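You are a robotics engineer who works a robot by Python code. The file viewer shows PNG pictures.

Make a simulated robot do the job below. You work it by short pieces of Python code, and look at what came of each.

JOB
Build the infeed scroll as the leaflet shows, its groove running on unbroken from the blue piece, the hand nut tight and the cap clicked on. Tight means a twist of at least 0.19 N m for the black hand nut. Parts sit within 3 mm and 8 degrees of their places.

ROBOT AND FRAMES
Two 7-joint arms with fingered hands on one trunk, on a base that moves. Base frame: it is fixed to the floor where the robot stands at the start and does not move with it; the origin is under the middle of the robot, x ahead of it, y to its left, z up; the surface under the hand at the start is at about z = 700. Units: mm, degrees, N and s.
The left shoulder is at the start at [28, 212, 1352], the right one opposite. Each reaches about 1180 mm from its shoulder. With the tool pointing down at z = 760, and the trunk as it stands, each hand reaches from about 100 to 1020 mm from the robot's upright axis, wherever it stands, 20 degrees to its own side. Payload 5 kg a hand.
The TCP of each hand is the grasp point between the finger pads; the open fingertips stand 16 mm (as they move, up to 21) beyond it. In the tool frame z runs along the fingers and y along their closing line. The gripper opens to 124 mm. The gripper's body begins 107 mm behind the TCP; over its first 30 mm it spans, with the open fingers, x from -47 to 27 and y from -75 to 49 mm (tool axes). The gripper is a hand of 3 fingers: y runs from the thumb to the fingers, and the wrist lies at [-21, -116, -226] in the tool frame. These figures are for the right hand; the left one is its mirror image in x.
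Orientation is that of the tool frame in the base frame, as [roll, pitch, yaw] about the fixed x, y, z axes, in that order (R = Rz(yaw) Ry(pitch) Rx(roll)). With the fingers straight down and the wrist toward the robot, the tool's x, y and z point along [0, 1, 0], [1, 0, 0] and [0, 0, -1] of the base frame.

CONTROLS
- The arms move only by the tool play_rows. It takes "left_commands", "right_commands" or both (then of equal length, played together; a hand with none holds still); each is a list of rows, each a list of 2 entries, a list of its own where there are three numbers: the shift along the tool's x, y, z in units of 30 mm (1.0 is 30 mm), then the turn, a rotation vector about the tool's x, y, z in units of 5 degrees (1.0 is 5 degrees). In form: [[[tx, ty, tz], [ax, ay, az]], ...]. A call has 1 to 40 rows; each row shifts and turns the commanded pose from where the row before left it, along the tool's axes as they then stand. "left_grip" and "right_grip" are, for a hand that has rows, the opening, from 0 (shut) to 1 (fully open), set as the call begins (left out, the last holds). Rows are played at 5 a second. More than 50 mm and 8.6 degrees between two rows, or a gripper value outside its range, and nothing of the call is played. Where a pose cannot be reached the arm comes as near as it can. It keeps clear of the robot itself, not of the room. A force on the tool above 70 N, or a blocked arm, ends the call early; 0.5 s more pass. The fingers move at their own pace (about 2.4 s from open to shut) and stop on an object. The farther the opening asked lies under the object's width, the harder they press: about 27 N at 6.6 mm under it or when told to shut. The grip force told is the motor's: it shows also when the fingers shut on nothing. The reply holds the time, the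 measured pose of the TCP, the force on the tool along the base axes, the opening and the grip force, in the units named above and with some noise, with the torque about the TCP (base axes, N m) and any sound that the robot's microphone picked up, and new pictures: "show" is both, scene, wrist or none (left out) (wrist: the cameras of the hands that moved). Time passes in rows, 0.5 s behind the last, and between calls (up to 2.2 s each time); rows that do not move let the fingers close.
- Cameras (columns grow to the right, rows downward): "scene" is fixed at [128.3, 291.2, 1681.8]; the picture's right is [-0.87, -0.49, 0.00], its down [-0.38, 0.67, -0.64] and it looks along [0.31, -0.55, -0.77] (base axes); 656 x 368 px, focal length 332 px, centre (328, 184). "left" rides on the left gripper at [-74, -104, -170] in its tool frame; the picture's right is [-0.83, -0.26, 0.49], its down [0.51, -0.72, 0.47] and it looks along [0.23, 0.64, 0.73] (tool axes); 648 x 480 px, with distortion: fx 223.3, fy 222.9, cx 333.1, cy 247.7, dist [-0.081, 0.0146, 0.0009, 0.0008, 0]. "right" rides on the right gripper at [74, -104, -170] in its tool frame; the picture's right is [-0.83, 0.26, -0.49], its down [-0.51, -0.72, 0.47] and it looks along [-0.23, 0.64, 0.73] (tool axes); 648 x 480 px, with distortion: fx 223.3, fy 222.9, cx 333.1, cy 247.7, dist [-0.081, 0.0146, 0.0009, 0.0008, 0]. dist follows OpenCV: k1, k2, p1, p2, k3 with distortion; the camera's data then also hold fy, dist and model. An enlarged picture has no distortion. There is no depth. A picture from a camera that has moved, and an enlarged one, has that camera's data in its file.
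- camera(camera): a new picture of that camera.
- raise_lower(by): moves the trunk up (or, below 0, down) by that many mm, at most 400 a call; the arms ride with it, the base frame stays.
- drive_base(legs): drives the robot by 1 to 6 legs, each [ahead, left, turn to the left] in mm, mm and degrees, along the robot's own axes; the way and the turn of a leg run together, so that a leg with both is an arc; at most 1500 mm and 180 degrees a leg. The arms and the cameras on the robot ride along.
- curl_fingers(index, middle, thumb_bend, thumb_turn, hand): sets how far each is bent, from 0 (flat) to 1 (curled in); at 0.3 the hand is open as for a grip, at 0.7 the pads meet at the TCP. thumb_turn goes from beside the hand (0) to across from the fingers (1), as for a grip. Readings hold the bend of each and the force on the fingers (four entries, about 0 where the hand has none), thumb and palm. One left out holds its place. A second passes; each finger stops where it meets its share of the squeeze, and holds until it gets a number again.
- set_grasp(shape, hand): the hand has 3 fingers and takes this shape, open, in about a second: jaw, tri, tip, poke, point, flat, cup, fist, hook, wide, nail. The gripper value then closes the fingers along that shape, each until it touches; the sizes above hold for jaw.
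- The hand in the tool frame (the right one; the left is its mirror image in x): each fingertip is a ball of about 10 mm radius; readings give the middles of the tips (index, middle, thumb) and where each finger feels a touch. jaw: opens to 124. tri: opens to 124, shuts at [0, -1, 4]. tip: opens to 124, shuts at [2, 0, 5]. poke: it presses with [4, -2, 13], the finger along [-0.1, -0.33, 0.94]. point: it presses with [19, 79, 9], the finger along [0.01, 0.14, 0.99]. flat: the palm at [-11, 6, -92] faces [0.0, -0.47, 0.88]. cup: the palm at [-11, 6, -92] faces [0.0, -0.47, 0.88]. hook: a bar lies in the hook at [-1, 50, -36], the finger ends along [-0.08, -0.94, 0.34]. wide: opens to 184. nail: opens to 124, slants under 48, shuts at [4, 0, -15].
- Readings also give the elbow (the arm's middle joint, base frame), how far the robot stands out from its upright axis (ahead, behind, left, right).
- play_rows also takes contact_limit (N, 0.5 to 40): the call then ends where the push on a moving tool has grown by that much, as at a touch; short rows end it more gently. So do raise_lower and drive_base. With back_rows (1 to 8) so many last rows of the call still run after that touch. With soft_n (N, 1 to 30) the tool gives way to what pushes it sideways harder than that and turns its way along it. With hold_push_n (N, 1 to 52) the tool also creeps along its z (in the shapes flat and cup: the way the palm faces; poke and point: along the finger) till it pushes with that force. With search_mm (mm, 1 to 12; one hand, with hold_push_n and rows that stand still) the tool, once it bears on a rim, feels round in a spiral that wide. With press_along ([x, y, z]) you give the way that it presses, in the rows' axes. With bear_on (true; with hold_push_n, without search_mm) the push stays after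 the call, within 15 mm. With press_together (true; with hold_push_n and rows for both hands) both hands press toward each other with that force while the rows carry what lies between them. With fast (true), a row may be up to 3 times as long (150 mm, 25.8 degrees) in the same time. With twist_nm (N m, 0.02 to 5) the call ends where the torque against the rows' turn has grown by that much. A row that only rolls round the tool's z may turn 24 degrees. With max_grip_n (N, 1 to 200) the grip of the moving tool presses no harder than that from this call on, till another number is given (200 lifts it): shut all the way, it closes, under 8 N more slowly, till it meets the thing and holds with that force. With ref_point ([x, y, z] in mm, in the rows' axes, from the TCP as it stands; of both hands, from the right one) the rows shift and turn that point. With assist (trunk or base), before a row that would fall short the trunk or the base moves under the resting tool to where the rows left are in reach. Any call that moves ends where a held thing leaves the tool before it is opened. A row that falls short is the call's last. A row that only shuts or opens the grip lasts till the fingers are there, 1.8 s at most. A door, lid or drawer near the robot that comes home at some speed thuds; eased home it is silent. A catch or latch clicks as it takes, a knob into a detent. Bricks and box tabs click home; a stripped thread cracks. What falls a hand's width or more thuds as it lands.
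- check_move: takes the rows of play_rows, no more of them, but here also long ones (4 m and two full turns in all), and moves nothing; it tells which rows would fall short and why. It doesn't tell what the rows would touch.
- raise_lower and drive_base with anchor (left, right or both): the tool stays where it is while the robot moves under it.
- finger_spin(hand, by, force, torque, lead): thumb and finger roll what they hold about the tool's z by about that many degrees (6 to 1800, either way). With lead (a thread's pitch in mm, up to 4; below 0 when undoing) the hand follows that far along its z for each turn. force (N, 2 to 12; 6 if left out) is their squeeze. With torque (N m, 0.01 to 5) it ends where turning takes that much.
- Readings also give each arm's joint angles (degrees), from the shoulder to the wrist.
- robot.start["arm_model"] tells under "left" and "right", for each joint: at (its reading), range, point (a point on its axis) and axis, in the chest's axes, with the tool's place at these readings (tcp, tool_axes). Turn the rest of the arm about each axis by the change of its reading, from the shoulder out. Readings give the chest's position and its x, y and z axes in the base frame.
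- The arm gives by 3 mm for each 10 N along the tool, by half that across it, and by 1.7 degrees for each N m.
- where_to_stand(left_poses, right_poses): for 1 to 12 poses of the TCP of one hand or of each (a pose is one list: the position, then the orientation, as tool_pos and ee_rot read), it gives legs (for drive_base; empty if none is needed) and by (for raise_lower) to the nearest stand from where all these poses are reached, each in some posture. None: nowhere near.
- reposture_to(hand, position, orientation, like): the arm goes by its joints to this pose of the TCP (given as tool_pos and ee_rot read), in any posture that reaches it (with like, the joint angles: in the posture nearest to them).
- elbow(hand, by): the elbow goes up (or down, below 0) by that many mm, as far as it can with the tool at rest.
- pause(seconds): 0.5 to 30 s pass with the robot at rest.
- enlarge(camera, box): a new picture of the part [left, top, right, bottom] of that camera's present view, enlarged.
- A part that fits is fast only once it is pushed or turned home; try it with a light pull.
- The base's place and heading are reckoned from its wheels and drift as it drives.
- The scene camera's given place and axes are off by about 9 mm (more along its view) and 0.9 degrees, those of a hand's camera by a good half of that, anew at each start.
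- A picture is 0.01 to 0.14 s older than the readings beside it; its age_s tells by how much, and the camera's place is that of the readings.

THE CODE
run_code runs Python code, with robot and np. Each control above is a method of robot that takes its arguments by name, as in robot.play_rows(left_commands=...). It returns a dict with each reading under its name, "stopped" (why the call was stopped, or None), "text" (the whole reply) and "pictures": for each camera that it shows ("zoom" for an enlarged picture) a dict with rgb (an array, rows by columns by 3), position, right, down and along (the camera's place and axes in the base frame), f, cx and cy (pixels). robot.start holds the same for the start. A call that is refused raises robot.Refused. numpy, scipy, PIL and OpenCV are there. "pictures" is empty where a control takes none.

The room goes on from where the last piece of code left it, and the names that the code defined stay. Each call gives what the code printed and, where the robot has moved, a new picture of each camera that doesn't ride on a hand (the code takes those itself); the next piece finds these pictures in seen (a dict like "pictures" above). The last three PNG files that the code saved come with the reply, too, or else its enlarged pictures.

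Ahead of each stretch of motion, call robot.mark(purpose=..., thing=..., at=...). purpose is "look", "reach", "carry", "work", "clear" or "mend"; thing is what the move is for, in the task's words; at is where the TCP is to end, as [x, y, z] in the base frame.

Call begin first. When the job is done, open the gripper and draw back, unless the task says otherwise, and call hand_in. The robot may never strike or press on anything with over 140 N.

Request:
begin()

```text
The code runs in /workdir/runs/start0.
time_s: 0.0
left_tool_pos: [699.7, -9.8, 1118.9]
left_ee_rot: [180.0, 0.1, 90.0]
left_force: [-0.1, 0.1, 0.7]
left_torque: [0.03, -0.02, 0.0]
left_opening: 123.7
left_grip_force: 0.1
left_shape: jaw
left_bend: [0.3, 0.3, 0.3, 0.97]
left_finger forces: [0.0, 0.0, 0.0, 0.0, 0.0, 0.0]
left_fingertips: [[-9.2, 71.3, 4.5], [15.5, 71.1, 4.7], [-0.7, -71.8, 2.0]]
left_joint angles: [68.3, 19.8, -47.6, 109.5, 27.5, -105.6, 52.9]
left_elbow: [415.9, 347.4, 1105.4]
right_tool_pos: [585.5, -504.7, 1205.8]
right_ee_rot: [180.0, 0.0, 90.0]
right_force: [0.6, -0.3, 1.0]
right_torque: [-0.01, 0.01, -0.03]
right_opening: 123.4
right_grip_force: 0.0
right_shape: jaw
right_bend: [0.3, 0.3, 0.3, 0.97]
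right_finger forces: [0.1, 0.1, 0.1, 0.1, 0.0, 0.0]
right_fingertips: [[9.8, 70.5, 3.6], [-16.7, 71.5, 4.5], [0.3, -71.7, 2.0]]
right_joint angles: [29.6, 74.0, 5.2, 116.2, 69.3, -82.5, 23.9]
right_elbow: [97.5, -671.1, 1236.7]
trunk travel left (down, up): [-535.0, 29.0]
robot x, y, heading: [-2.6, 1.4, -0.1]
stands out: [795.0, 260.0, 437.0, 761.0]
chest position: [9.1, -0.6, 1356.7]
chest axes: [[0.9728, 0.0, -0.2318], [0.0, 1.0, 0.0], [0.2318, 0.0, 0.9728]]
at 0 s; pictures: scene
```

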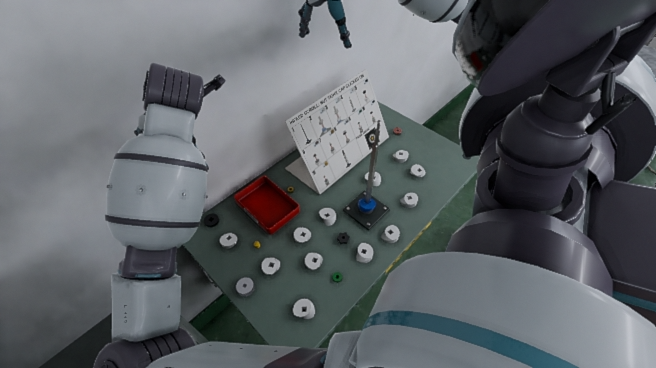

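```python
from PIL import Image
import os
print(robot.start.keys())
def save(p,name,scale=1):
    im=Image.fromarray(np.asarray(p['rgb']).astype(np.uint8))
    if scale!=1: im=im.resize((int(im.width*scale),int(im.height*scale)),Image.LANCZOS)
    im.save(name)
r=robot.enlarge(camera='scene',box=[280,65,400,200]); z1=r['pictures']['zoom']; save(z1,'a.png'); print(r['text'])
print({k:v for k,v in z1.items() if k!='rgb'}, z1['rgb'].shape)
r=robot.camera(camera='left'); L0=r['pictures']['left']; save(L0,'b.png',2)
r=robot.camera(camera='right'); R0=r['pictures']['right']; save(R0,'c.png',2)
print({k:v for k,v in L0.items() if k!='rgb'})
print(robot.start['arm_model'])
```

```text
dict_keys(['stopped', 'text', 'time_s', 'left_tool_pos', 'left_ee_rot', 'left_force', 'left_torque', 'left_opening', 'left_grip_force', 'left_shape', 'left_bend', 'left_finger forces', 'left_fingertips', 'left_joint angles', 'left_elbow', 'right_tool_pos', 'right_ee_rot', 'right_force', 'right_torque', 'right_opening', 'right_grip_force', 'right_shape', 'right_bend', 'right_finger forces', 'right_fingertips', 'right_joint angles', 'right_elbow', 'trunk travel left (down, up)', 'robot x, y, heading', 'stands out', 'chest position', 'chest axes', 'pictures', 'arm_model'])
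2.73 times; it has an f, cx and cy of its own
{'position': array([ 128.3,  291.2, 1681.8]), 'right': array([-0.87 , -0.493,  0.   ]), 'down': array([-0.3806,  0.6716, -0.6356]), 'along': array([ 0.3134, -0.553 , -0.772 ]), 'f': 904.8, 'cx': 295.3, 'cy': 324.4, 'age_s': 0.056} (368, 656, 3)
{'position': array([ 595.5,  -81.5, 1287.2]), 'right': array([-0.2624, -0.8296, -0.4928]), 'down': array([-0.7217,  0.5078, -0.4705]), 'along': array([ 0.6406,  0.2322, -0.7319]), 'f': 223.3, 'cx': 333.1, 'cy': 247.7, 'fy': 222.9, 'dist': array([-0.081 ,  0.0146,  0.0009,  0.0008,  0.    ]), 'model': 'radial', 'age_s': 0.04}
{'left': {'at': [68.27, 19.82, -47.57, 109.5, 27.47, -105.63, 52.87], 'range': [[-66.0, 170.0], [-23.0, 147.0], [-147.0, 147.0], [2.0, 144.0], [-164.0, 164.0], [-115.0, 115.0], [-172.0, 172.0]], 'point': [[20.0, 127.9, 0.0], [20.0, 211.7, 0.0], [145.4, 260.4, -50.0], [455.4, 349.0, -147.5], [513.8, 243.7, -65.3], [562.7, 13.1, 120.8], [605.1, 13.1, 85.7]], 'axis': [[0.0, -1.0, 0.0], [0.3703, 0.0, 0.9289], [-0.8739, -0.3391, 0.3483], [-0.0608, -0.6347, -0.7704], [-0.163, 0.7678, -0.6196], [-0.5081, -0.6037, -0.6143], [-0.7705, 0.0, 0.6374]], 'slides': [False, False, False, False, False, False, False], 'tcp': [727.6, -8.2, -71.8], 'tool_axes': [[0.0, 1.0, 0.0], [0.9728, 0.0, 0.2318], [0.2318, 0.0, -0.9728]]}, 'right': {'at': [29.57, 74.05, 5.2, 116.16, 69.27, -82.45, 23.93], 'range': [[-66.0, 170.0], [-23.0, 147.0], [-147.0, 147.0], [2.0, 144.0], [-164.0, 164.0], [-115.0, 115.0], [-172.0, 172.0]], 'point': [[20.0, -128.0, 0.0], [20.0, -211.7, 0.0], [39.4, -349.7, -34.3], [114.4, -672.6, -94.0], [227.8, -647.2, -5.9], [431.7, -526.7, 178.7], [474.1, -526.7, 143.6]], 'axis': [[0.0, -1.0, 0.0], [-0.8697, 0.0, -0.4935], [0.1356, -0.9615, -0.239], [-0.5514, -0.2737, 0.7881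], [0.679, 0.4016, 0.6146], [0.2582, -0.9143, 0.3122], [0.7705, -0.0001, -0.6375]], 'slides': [False, False, False, False, False, False, False], 'tcp': [596.6, -505.3, -13.9], 'tool_axes': [[0.0005, 1.0, 0.0004], [0.9728, -0.0006, 0.2317], [0.2317, 0.0003, -0.9728]]}}
at 0 s; pictures: a.png, b.png, c.png
```

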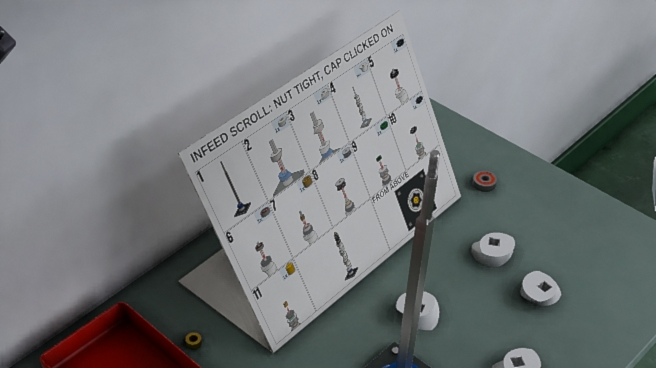

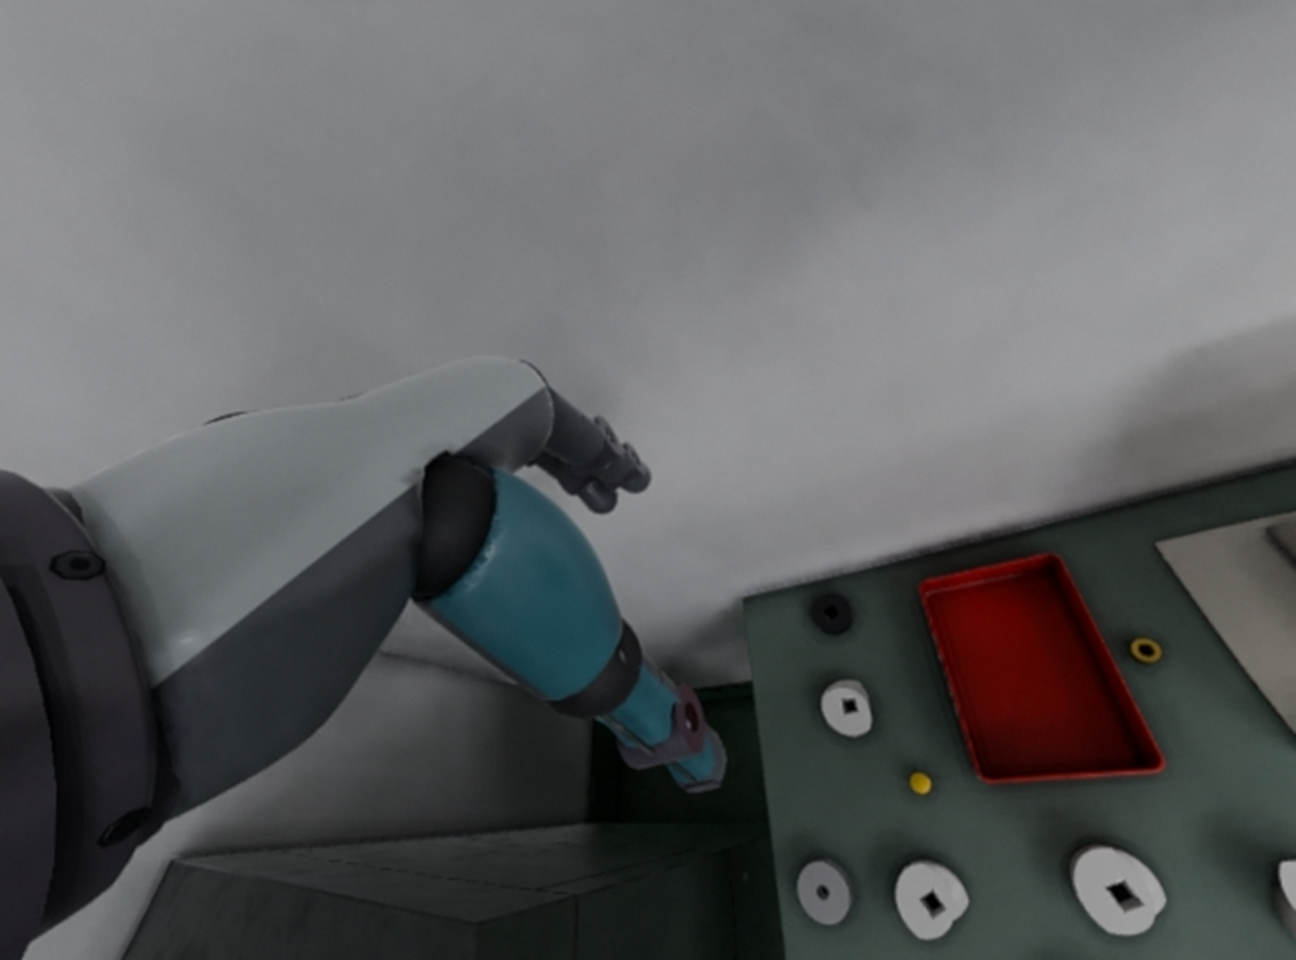

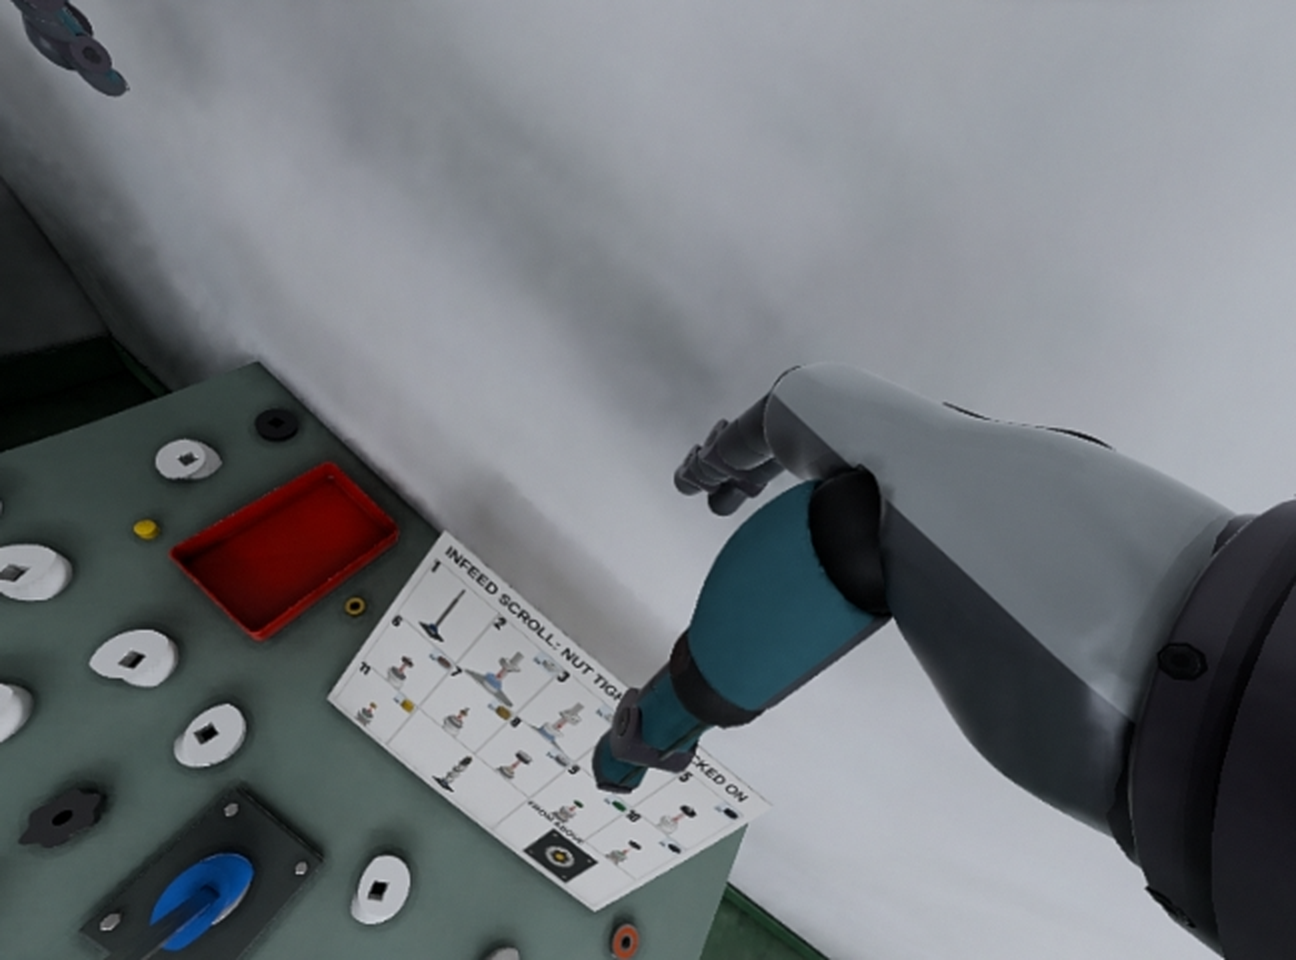

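```python
def zoom(cam,box,name=None,scale=1.5):
    r=robot.enlarge(camera=cam,box=box); z=r['pictures']['zoom']
    if name: save(z,name,scale)
    return z
za=zoom('scene',[285,100,355,161],'a.png',2)
zb=zoom('scene',[325,72,395,133],'b.png',2)
zc=zoom('scene',[295,135,385,196],'c.png',2)
print(za['f'],za['rgb'].shape)
```

```text
2002.4 (368, 656, 3)
at 0 s; pictures: a.png, b.png, c.png
```

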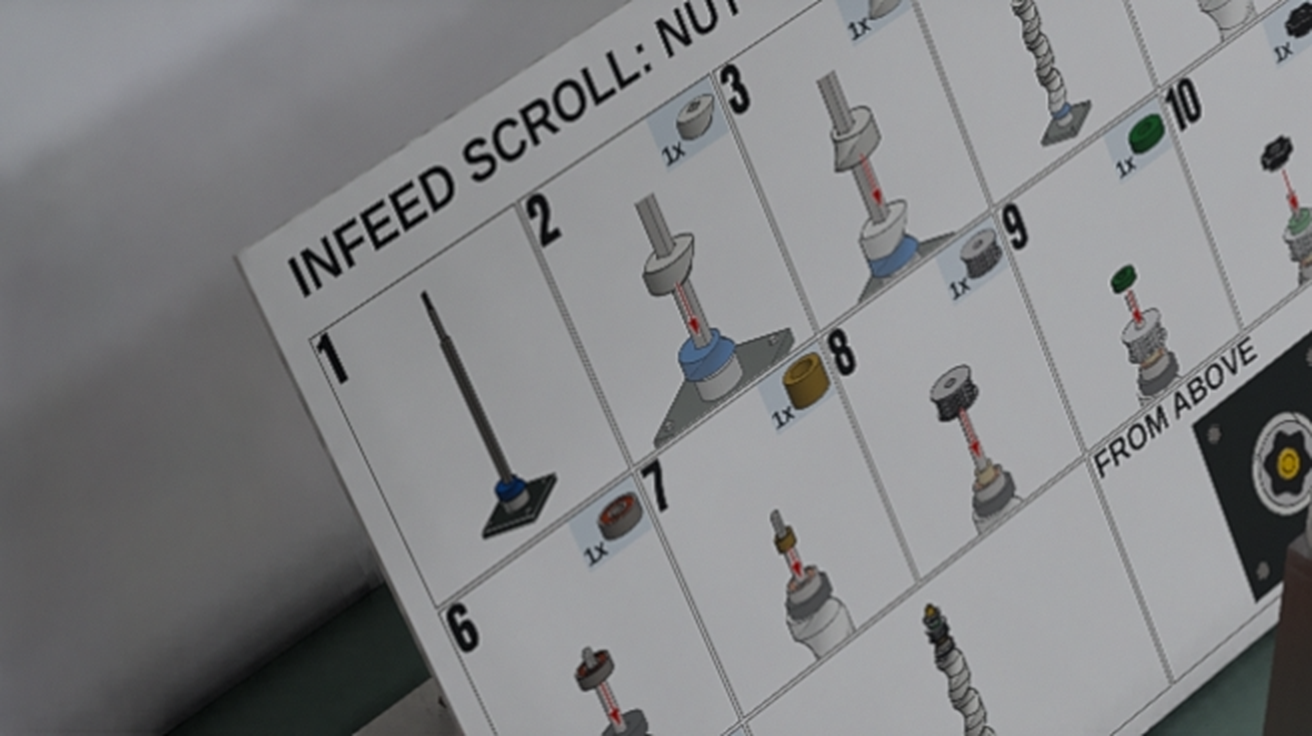

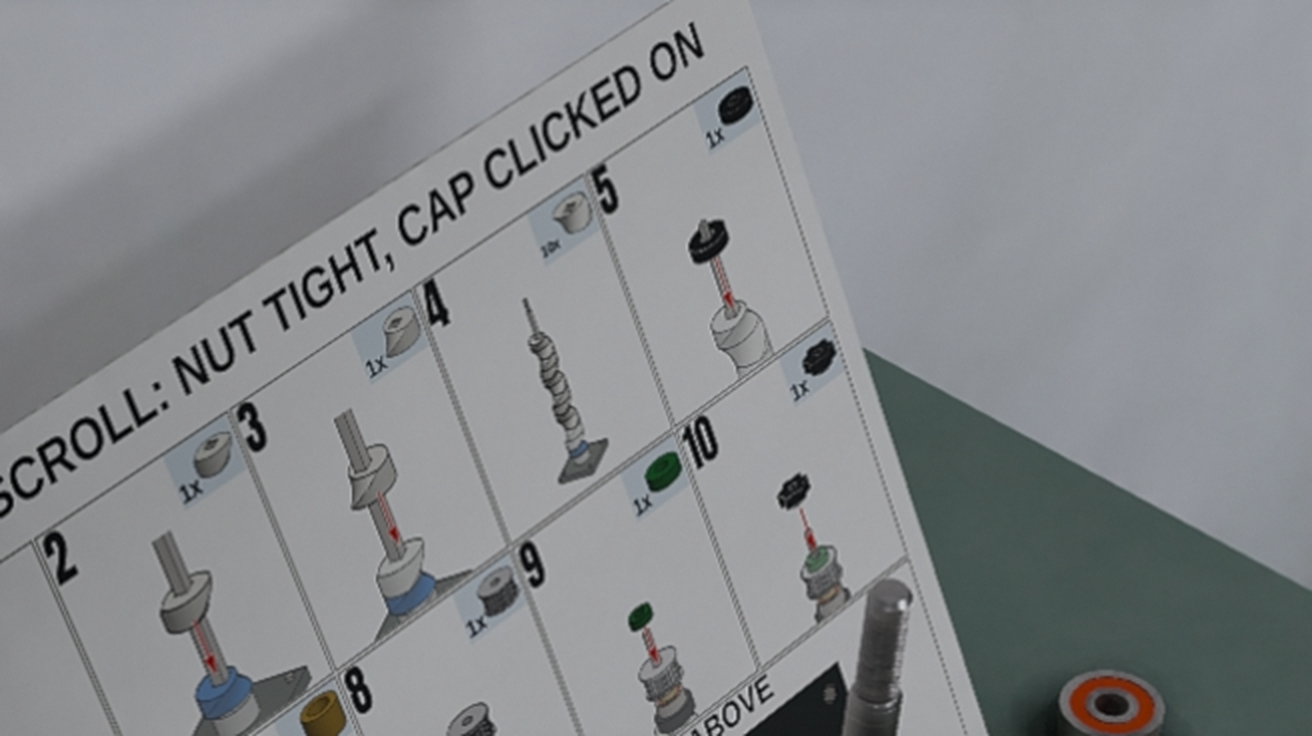

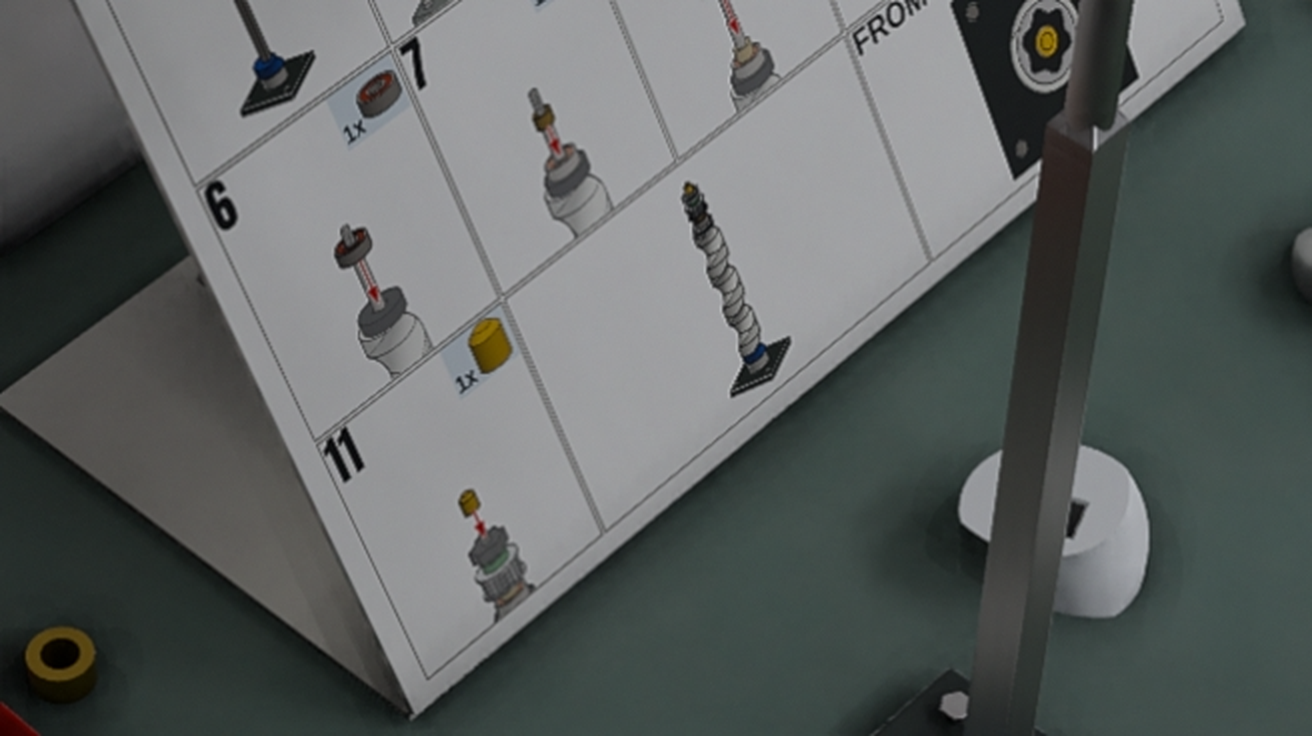

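```python
t1=zoom('scene',[195,205,305,266],'a.png',2)
t2=zoom('scene',[225,250,345,325],'b.png',2)
t3=zoom('scene',[290,195,410,275],'c.png',2)
```

```text
at 0 s; pictures: a.png, b.png, c.png
```

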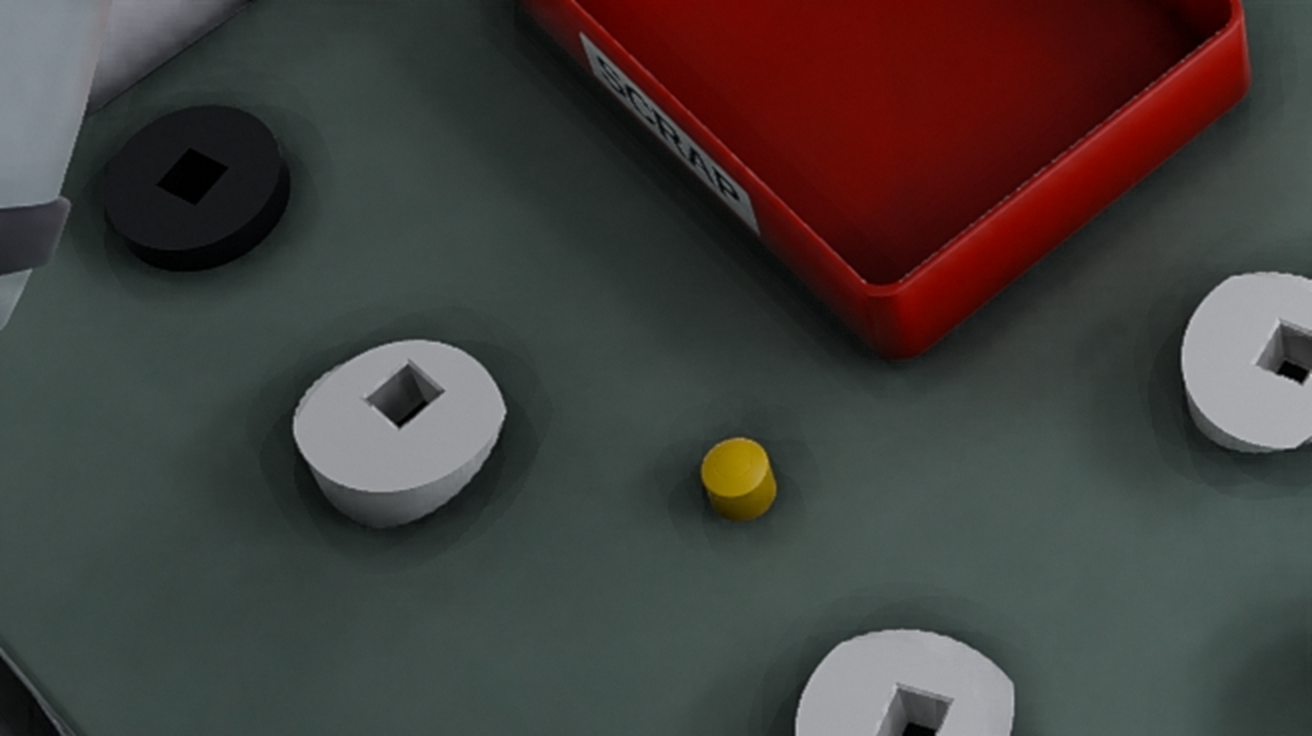

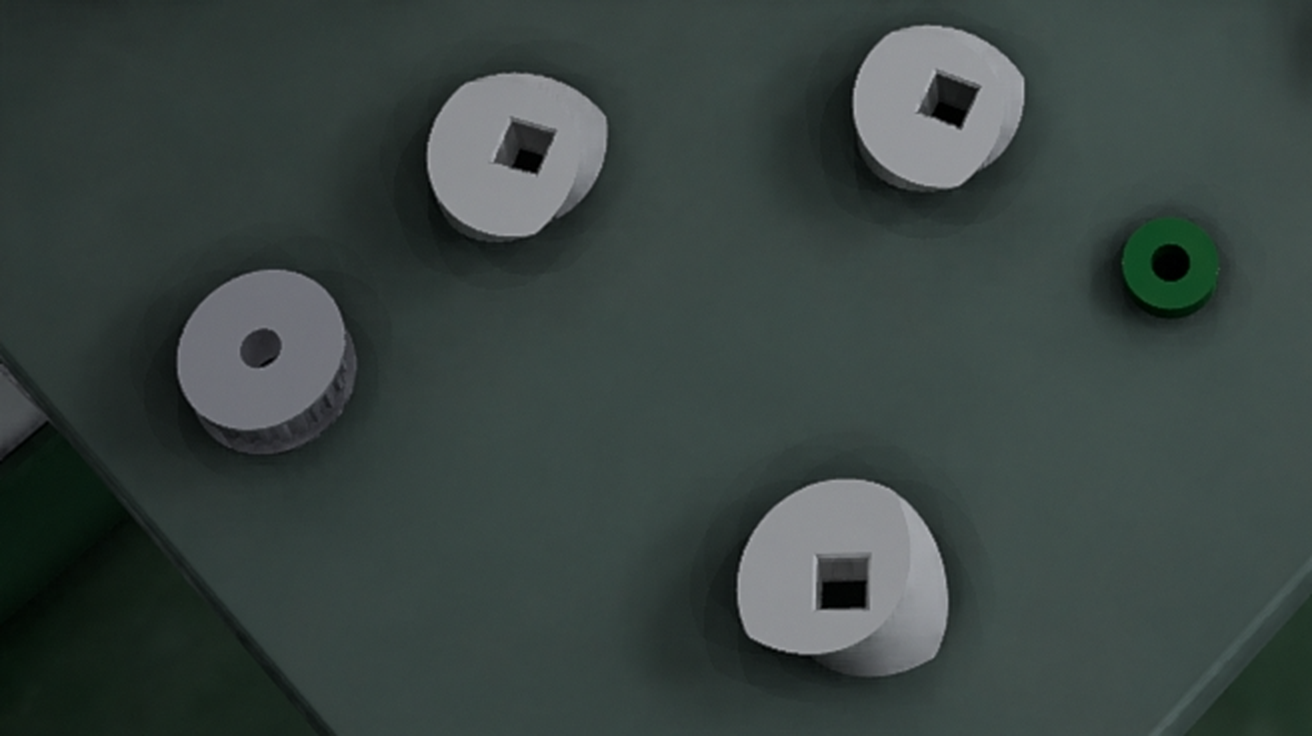

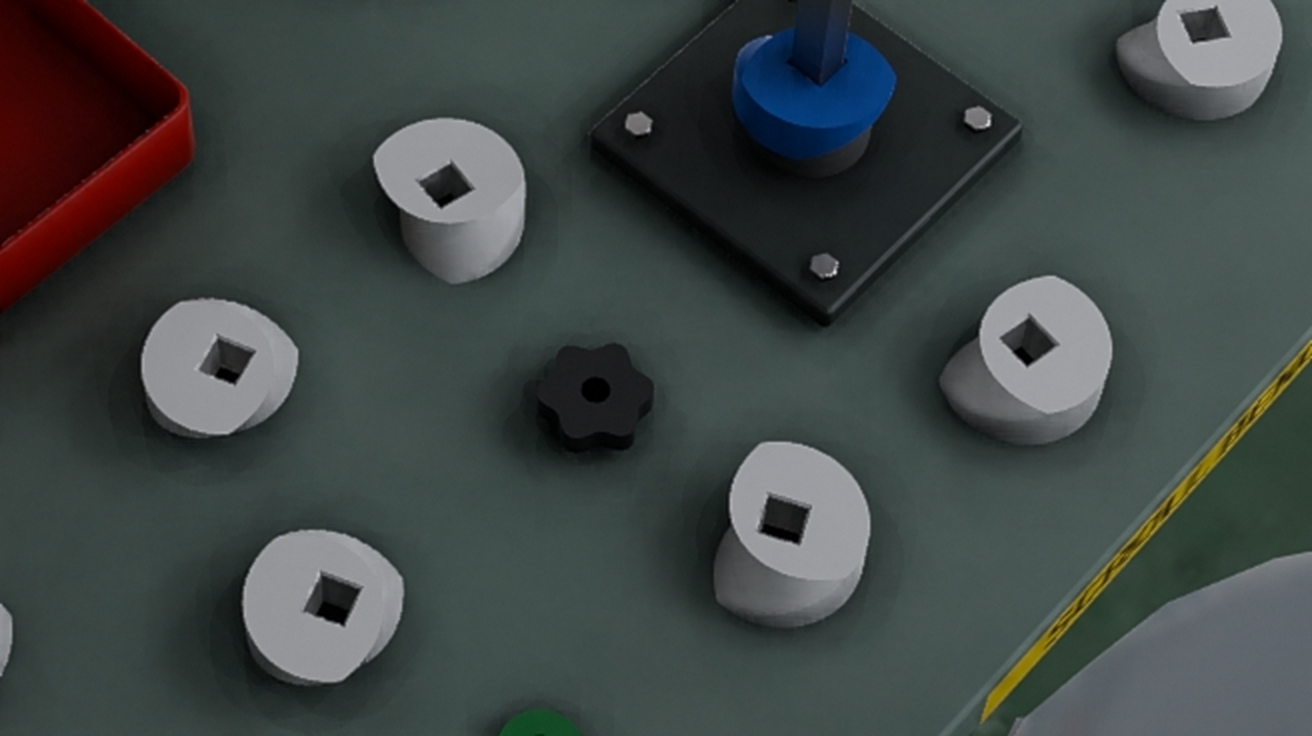

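```python
t4=zoom('scene',[340,160,450,221],'a.png',2)
t5=zoom('scene',[340,115,450,176],'b.png',2)
t6=zoom('scene',[170,100,490,350],'c.png',2)
```

```text
at 0 s; pictures: a.png, b.png, c.png
```

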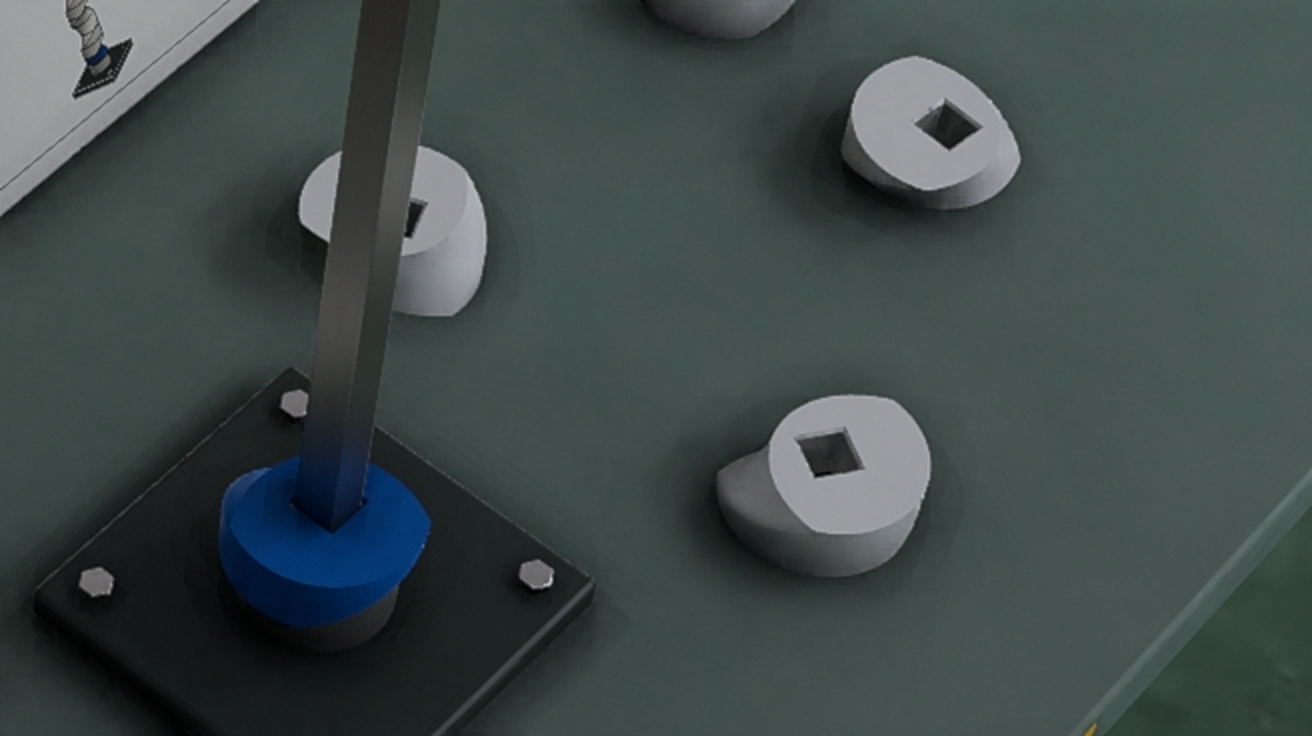

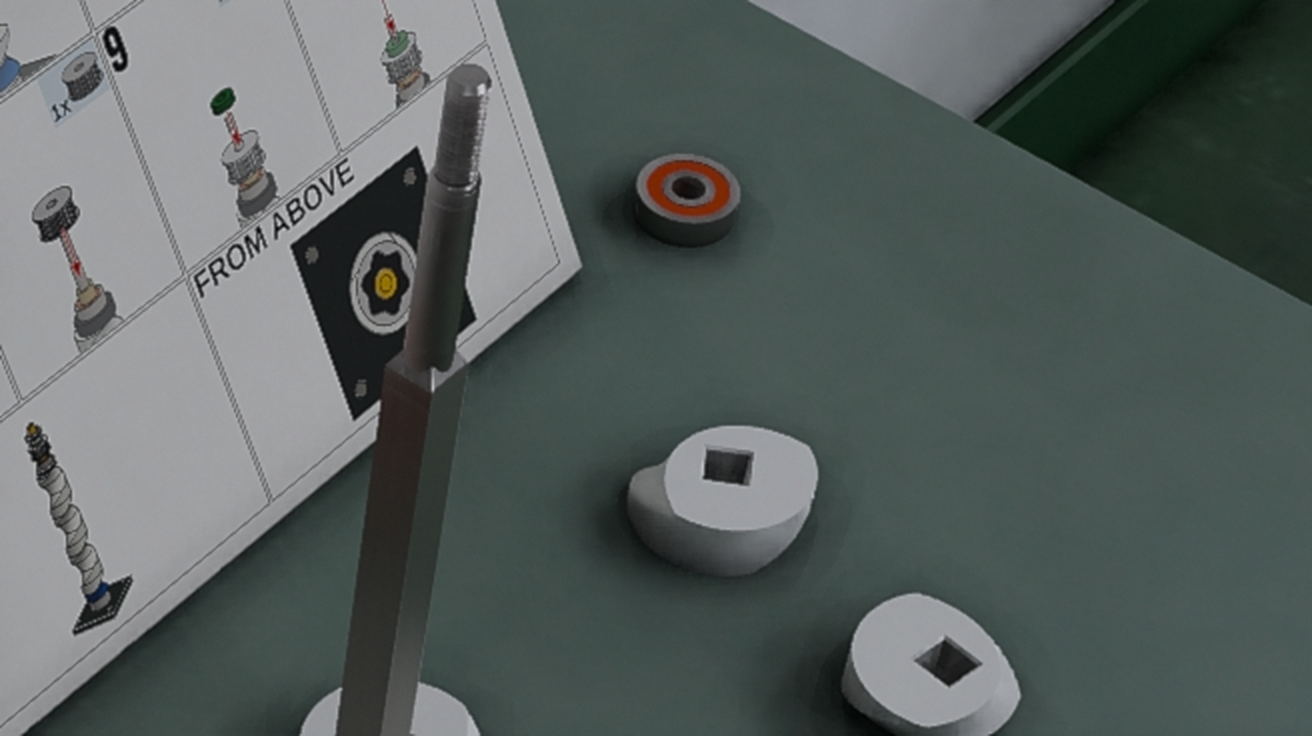

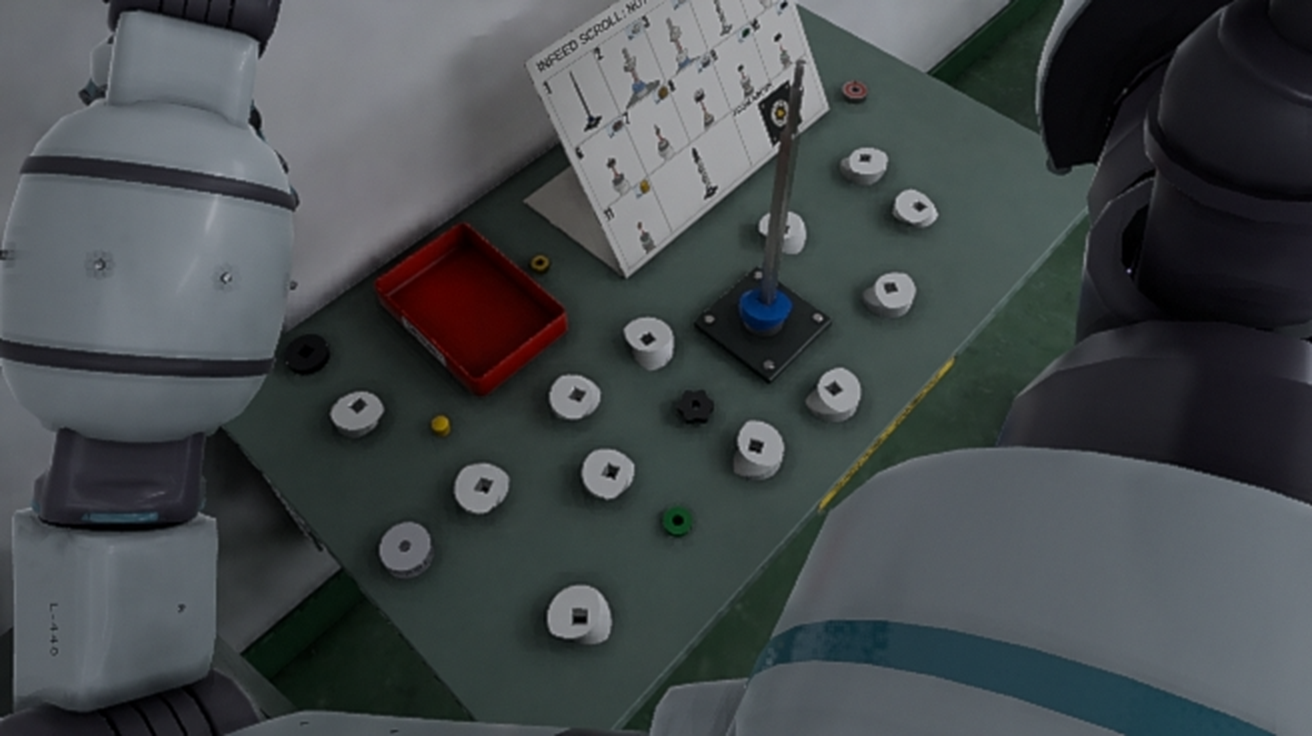

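```python
import cv2, pickle, time
from scipy.spatial.transform import Rotation as Rot
from scipy.optimize import least_squares
np.set_printoptions(precision=2,suppress=True,linewidth=160)
def camR(p): 
    M=np.array([p['right'],p['down'],p['along']],float).T
    U,S,Vt=np.linalg.svd(M); return U@Vt
def proj(p,P):
    P=np.atleast_2d(np.asarray(P,float)); q=(P-p['position'])@camR(p)
    x=q[:,0]/q[:,2]; y=q[:,1]/q[:,2]
    if 'dist' in p and p['dist'] is not None:
        k1,k2,p1,p2,k3=p['dist']; r2=x*x+y*y; f=1+k1*r2+k2*r2*r2+k3*r2**3
        x,y=x*f+2*p1*x*y+p2*(r2+2*x*x), y*f+p1*(r2+2*y*y)+2*p2*x*y
    return np.c_[p['f']*x+p['cx'],p.get('fy',p['f'])*y+p['cy']]
def ray(p,uv):
    uv=np.atleast_2d(np.asarray(uv,float))
    if 'dist' in p and p['dist'] is not None:
        K=np.array([[p['f'],0,p['cx']],[0,p.get('fy',p['f']),p['cy']],[0,0,1]])
        n=cv2.undistortPointsIter(uv.reshape(-1,1,2),K,np.array(p['dist'],float),None,None,(3,100,1e-9)).reshape(-1,2)
    else: n=np.c_[(uv[:,0]-p['cx'])/p['f'],(uv[:,1]-p['cy'])/p.get('fy',p['f'])]
    d=np.c_[n,np.ones(len(n))]@camR(p).T
    return d/np.linalg.norm(d,axis=1)[:,None]
def onz(p,uv,z):
    d=ray(p,uv); t=(z-p['position'][2])/d[:,2]; return p['position']+d*t[:,None]
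def tri(obs):
    A=np.zeros((3,3)); b=np.zeros(3)
    for p,uv in obs:
        d=ray(p,uv)[0]; M=np.eye(3)-np.outer(d,d); A+=M; b+=M@p['position']
    X=np.linalg.solve(A,b)
    return X,[float(np.linalg.norm(np.cross(ray(p,uv)[0],X-p['position']))) for p,uv in obs]
pts={'w1':(358,406),'w2':(485,486),'w3':(577,395),'w4':(611,471),'w5':(580,616),'w6':(648,338),'w7':(756,446),'w8':(835,388),'w9':(891,288),'w10':(919,206),'w11':(865,159),'w12':(783,228),
'disc':(306,352),'cap':(440,423),'pulley':(404,546),'green':(677,520),'nut':(695,404),'brass':(540,262),'bearing':(854,89),'blue':(768,298)}
for k,v in pts.items(): print(k,onz(t6,np.array(v)/2,725)[0])
print(tri([(t6,np.array([440,423])/2),(L0,np.array([920,782])/2),(R0,np.array([146,527])/2)]))
print(tri([(t6,np.array([540,262])/2),(L0,np.array([1146,650])/2),(R0,np.array([355,606])/2)]))
print(tri([(t6,np.array([306,352])/2),(L0,np.array([831,611])/2),(R0,np.array([276,423])/2)]))
print(tri([(t6,np.array([854,89])/2),(R0,np.array([626,941])/2)]))
print(tri([(t6,np.array([695,404])/2),(R0,np.array([62,817])/2)]))
for uv in [(527,62),(628,277),(829,110),(522,202),(218,428),(470,718),(620,725),(1085,210),(797,3)]: print(uv,onz(t6,np.array(uv)/2,700)[0])
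```

```text
w1 [687.64 -32.84 725.  ]
w2 [507.44 -24.04 725.  ]
w3 [ 482.08 -165.62  725.  ]
w4 [ 400.58 -104.43  725.  ]
w5 [347.9   41.47 725.  ]
w6 [ 450.64 -272.35  725.  ]
w7 [ 278.79 -207.47  725.  ]
w8 [ 232.47 -317.58  725.  ]
w9 [ 227.88 -483.38  725.  ]
w10 [ 244.01 -629.32  725.  ]
w11 [ 337.84 -675.48  725.  ]
w12 [ 383.57 -506.49  725.  ]
disc [787.7  -58.78 725.  ]
cap [594.7  -60.85 725.  ]
pulley [540.39  69.99 725.  ]
green [312.99 -90.77 725.  ]
nut [ 360.86 -220.97  725.  ]
brass [ 624.97 -305.24  725.  ]
bearing [ 405.09 -802.13  725.  ]
blue [ 352.6 -395.2  725. ]
(array([594.45, -55.94, 726.65]), [4.185764941687088, 7.537394754412538, 4.641582537250253])
(array([ 620.93, -297.2 ,  727.78]), [5.444843456144064, 8.815366187274124, 4.017661987616602])
(array([788.13, -56.53, 723.5 ]), [2.6342308810210744, 5.14080295615455, 2.9541318697318335])
(array([ 400.81, -770.98,  748.89]), [4.025586159989068, 4.025586159988978])
(array([ 361.8 , -215.77,  732.19]), [3.0098128187148427, 3.009812818714787])
(527, 62) [ 874.54 -640.29  700.  ]
(628, 277) [ 527.22 -355.57  700.  ]
(829, 110) [ 426.88 -769.35  700.  ]
(522, 202) [ 716.82 -395.5   700.  ]
(218, 428) [821.13  58.68 700.  ]
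(470, 718) [392.77 165.08 700.  ]
(620, 725) [268.1  101.36 700.  ]
(1085, 210) [  50.53 -756.44  700.  ]
(797, 3) [ 573.13 -981.65  700.  ]
at 0 s; pictures: none, as the robot has not moved
```

```python
S0=robot.start['pictures']['scene']
P0={k:onz(t6,np.array(v)/2,725)[0] for k,v in pts.items()}
def zoom_at(cam,pic,P,fac=6.0):
    H,W=pic['rgb'].shape[:2]
    u,v=proj(pic,P)[0]; w=W/fac/2; h=H/fac/2
    u=min(max(u,w),W-w); v=min(max(v,h),H-h)
    return robot.enlarge(camera=cam,box=[float(u-w),float(v-h),float(u+w),float(v+h)])['pictures']['zoom']
ZS={k:zoom_at('scene',S0,P) for k,P in P0.items()}
def rect(p,C,z,half=45,res=0.25):
    n=int(2*half/res); a=(np.arange(n)+0.5)*res-half
    # picture up = +x, picture left = +y
    X=C[0]-a[:,None]+0*a[None,:]; Y=C[1]-a[None,:]+0*a[:,None]
    uv=proj(p,np.c_[X.ravel(),Y.ravel(),np.full(X.size,z)]).astype(np.float32)
    return cv2.remap(np.asarray(p['rgb']),uv[:,0].reshape(n,n),uv[:,1].reshape(n,n),cv2.INTER_CUBIC)
def grid(ims,cols,labels=None):
    h,w=ims[0].shape[:2]; rows=(len(ims)+cols-1)//cols
    G=np.zeros((rows*h,cols*w,3),np.uint8)
    for i,im in enumerate(ims):
        im=np.ascontiguousarray(im).copy()
        if labels: cv2.putText(im,str(labels[i]),(4,18),0,0.6,(255,255,0),1)
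        G[i//cols*h:(i//cols+1)*h,i%cols*w:(i%cols+1)*w]=im
    return G
W=['w%d'%i for i in range(1,13)]
Image.fromarray(grid([rect(ZS[k],P0[k],725) for k in W],4,W)).save('a.png')
O=['disc','cap','pulley','green','nut','brass','bearing','blue']
Image.fromarray(grid([rect(ZS[k],P0[k],725) for k in O],4,O)).save('b.png')
print({k:v for k,v in ZS['w1'].items() if k!='rgb'})
```

```text
{'position': array([ 128.3,  291.2, 1681.8]), 'right': array([-0.87, -0.49,  0.  ]), 'down': array([-0.38,  0.67, -0.64]), 'along': array([ 0.31, -0.55, -0.77]), 'f': 1992.2, 'cx': 923.7, 'cy': -139.8, 'age_s': 0.056}
at 0 s; pictures: a.png, b.png
```

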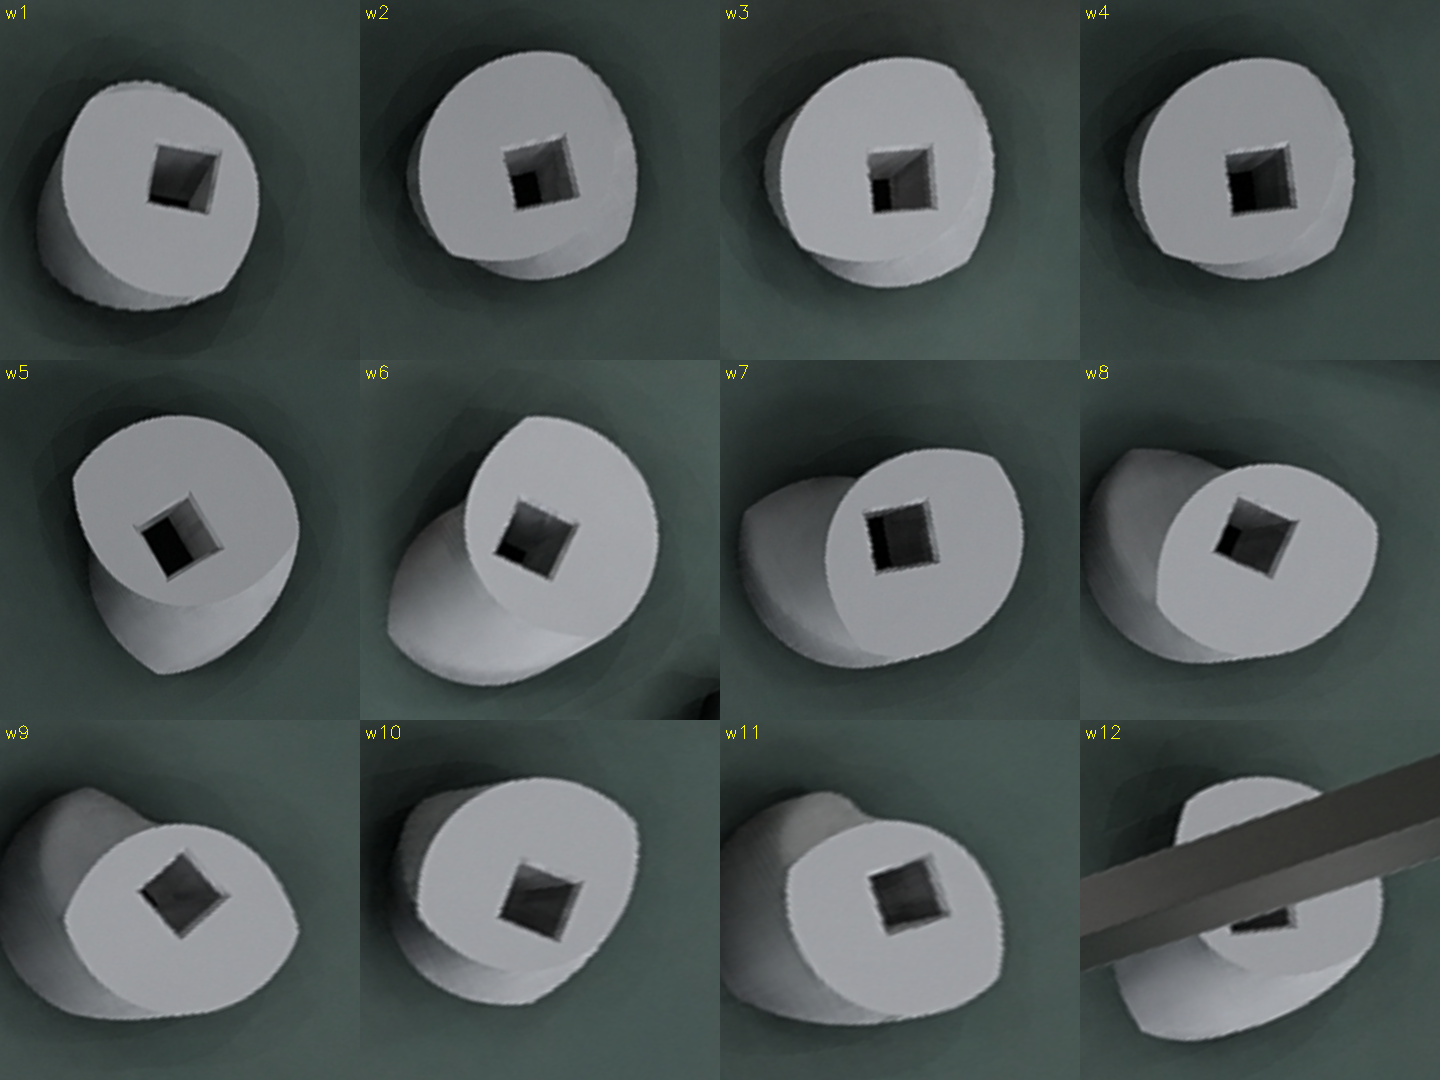

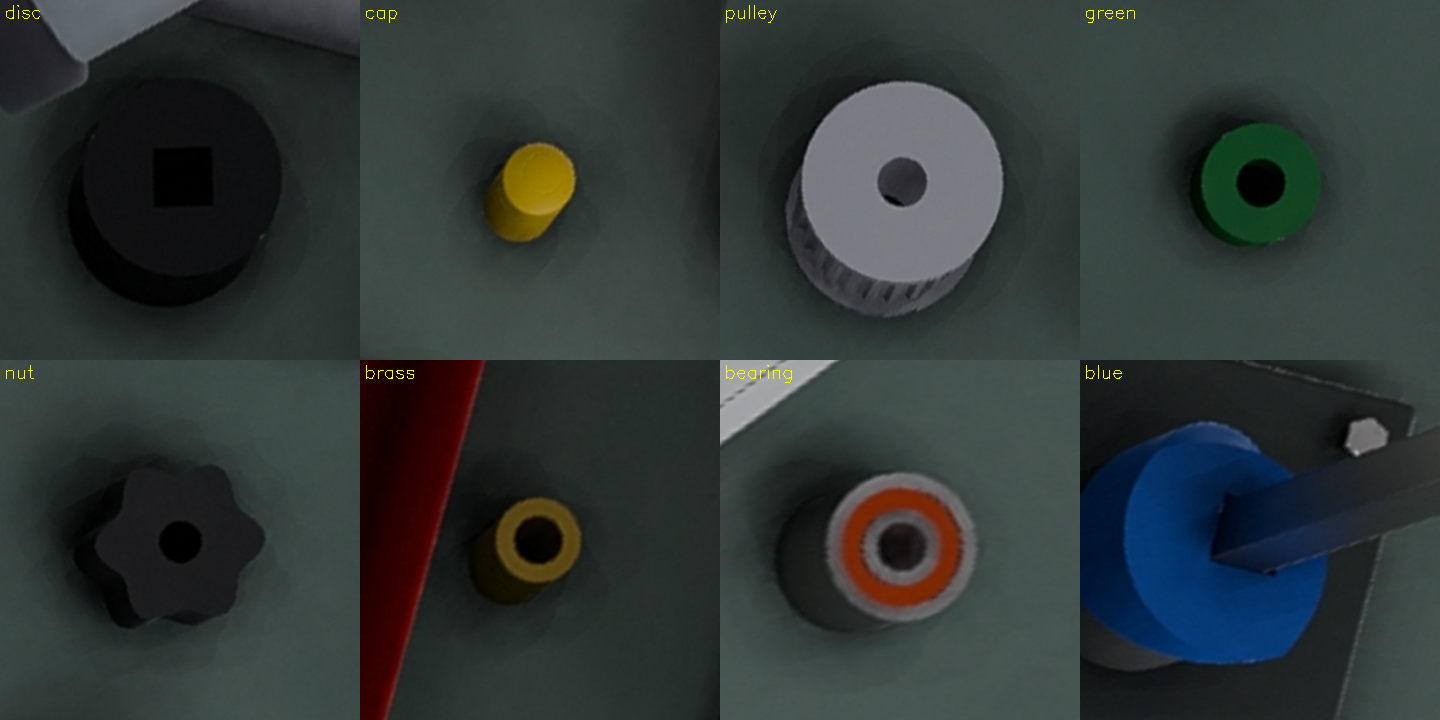

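```python
import matplotlib
matplotlib.use('Agg')
import matplotlib.pyplot as plt
ims=[rect(ZS[k],P0[k],725,half=45,res=0.125) for k in ['w5','w6','w7','w9']]
ims=[np.clip((im.astype(float)-20)*1.6,0,255).astype(np.uint8) for im in ims]
Image.fromarray(grid(ims,2,['w5','w6','w7','w9'])).save('a.png')
```

```text
Traceback (most recent call last):
  File "code7", line 2, in <module>
    import matplotlib
ModuleNotFoundError: No module named 'matplotlib'
at 0 s; pictures: none, as the robot has not moved
```

```python
ims=[rect(ZS[k],P0[k],725,half=45,res=0.15) for k in ['w5','w6','w7','w9']]
ims=[np.clip((im.astype(float)-20)*1.6,0,255).astype(np.uint8) for im in ims]
Image.fromarray(grid(ims,2,['w5','w6','w7','w9'])).save('a.png')
```

```text
at 0 s; pictures: a.png
```

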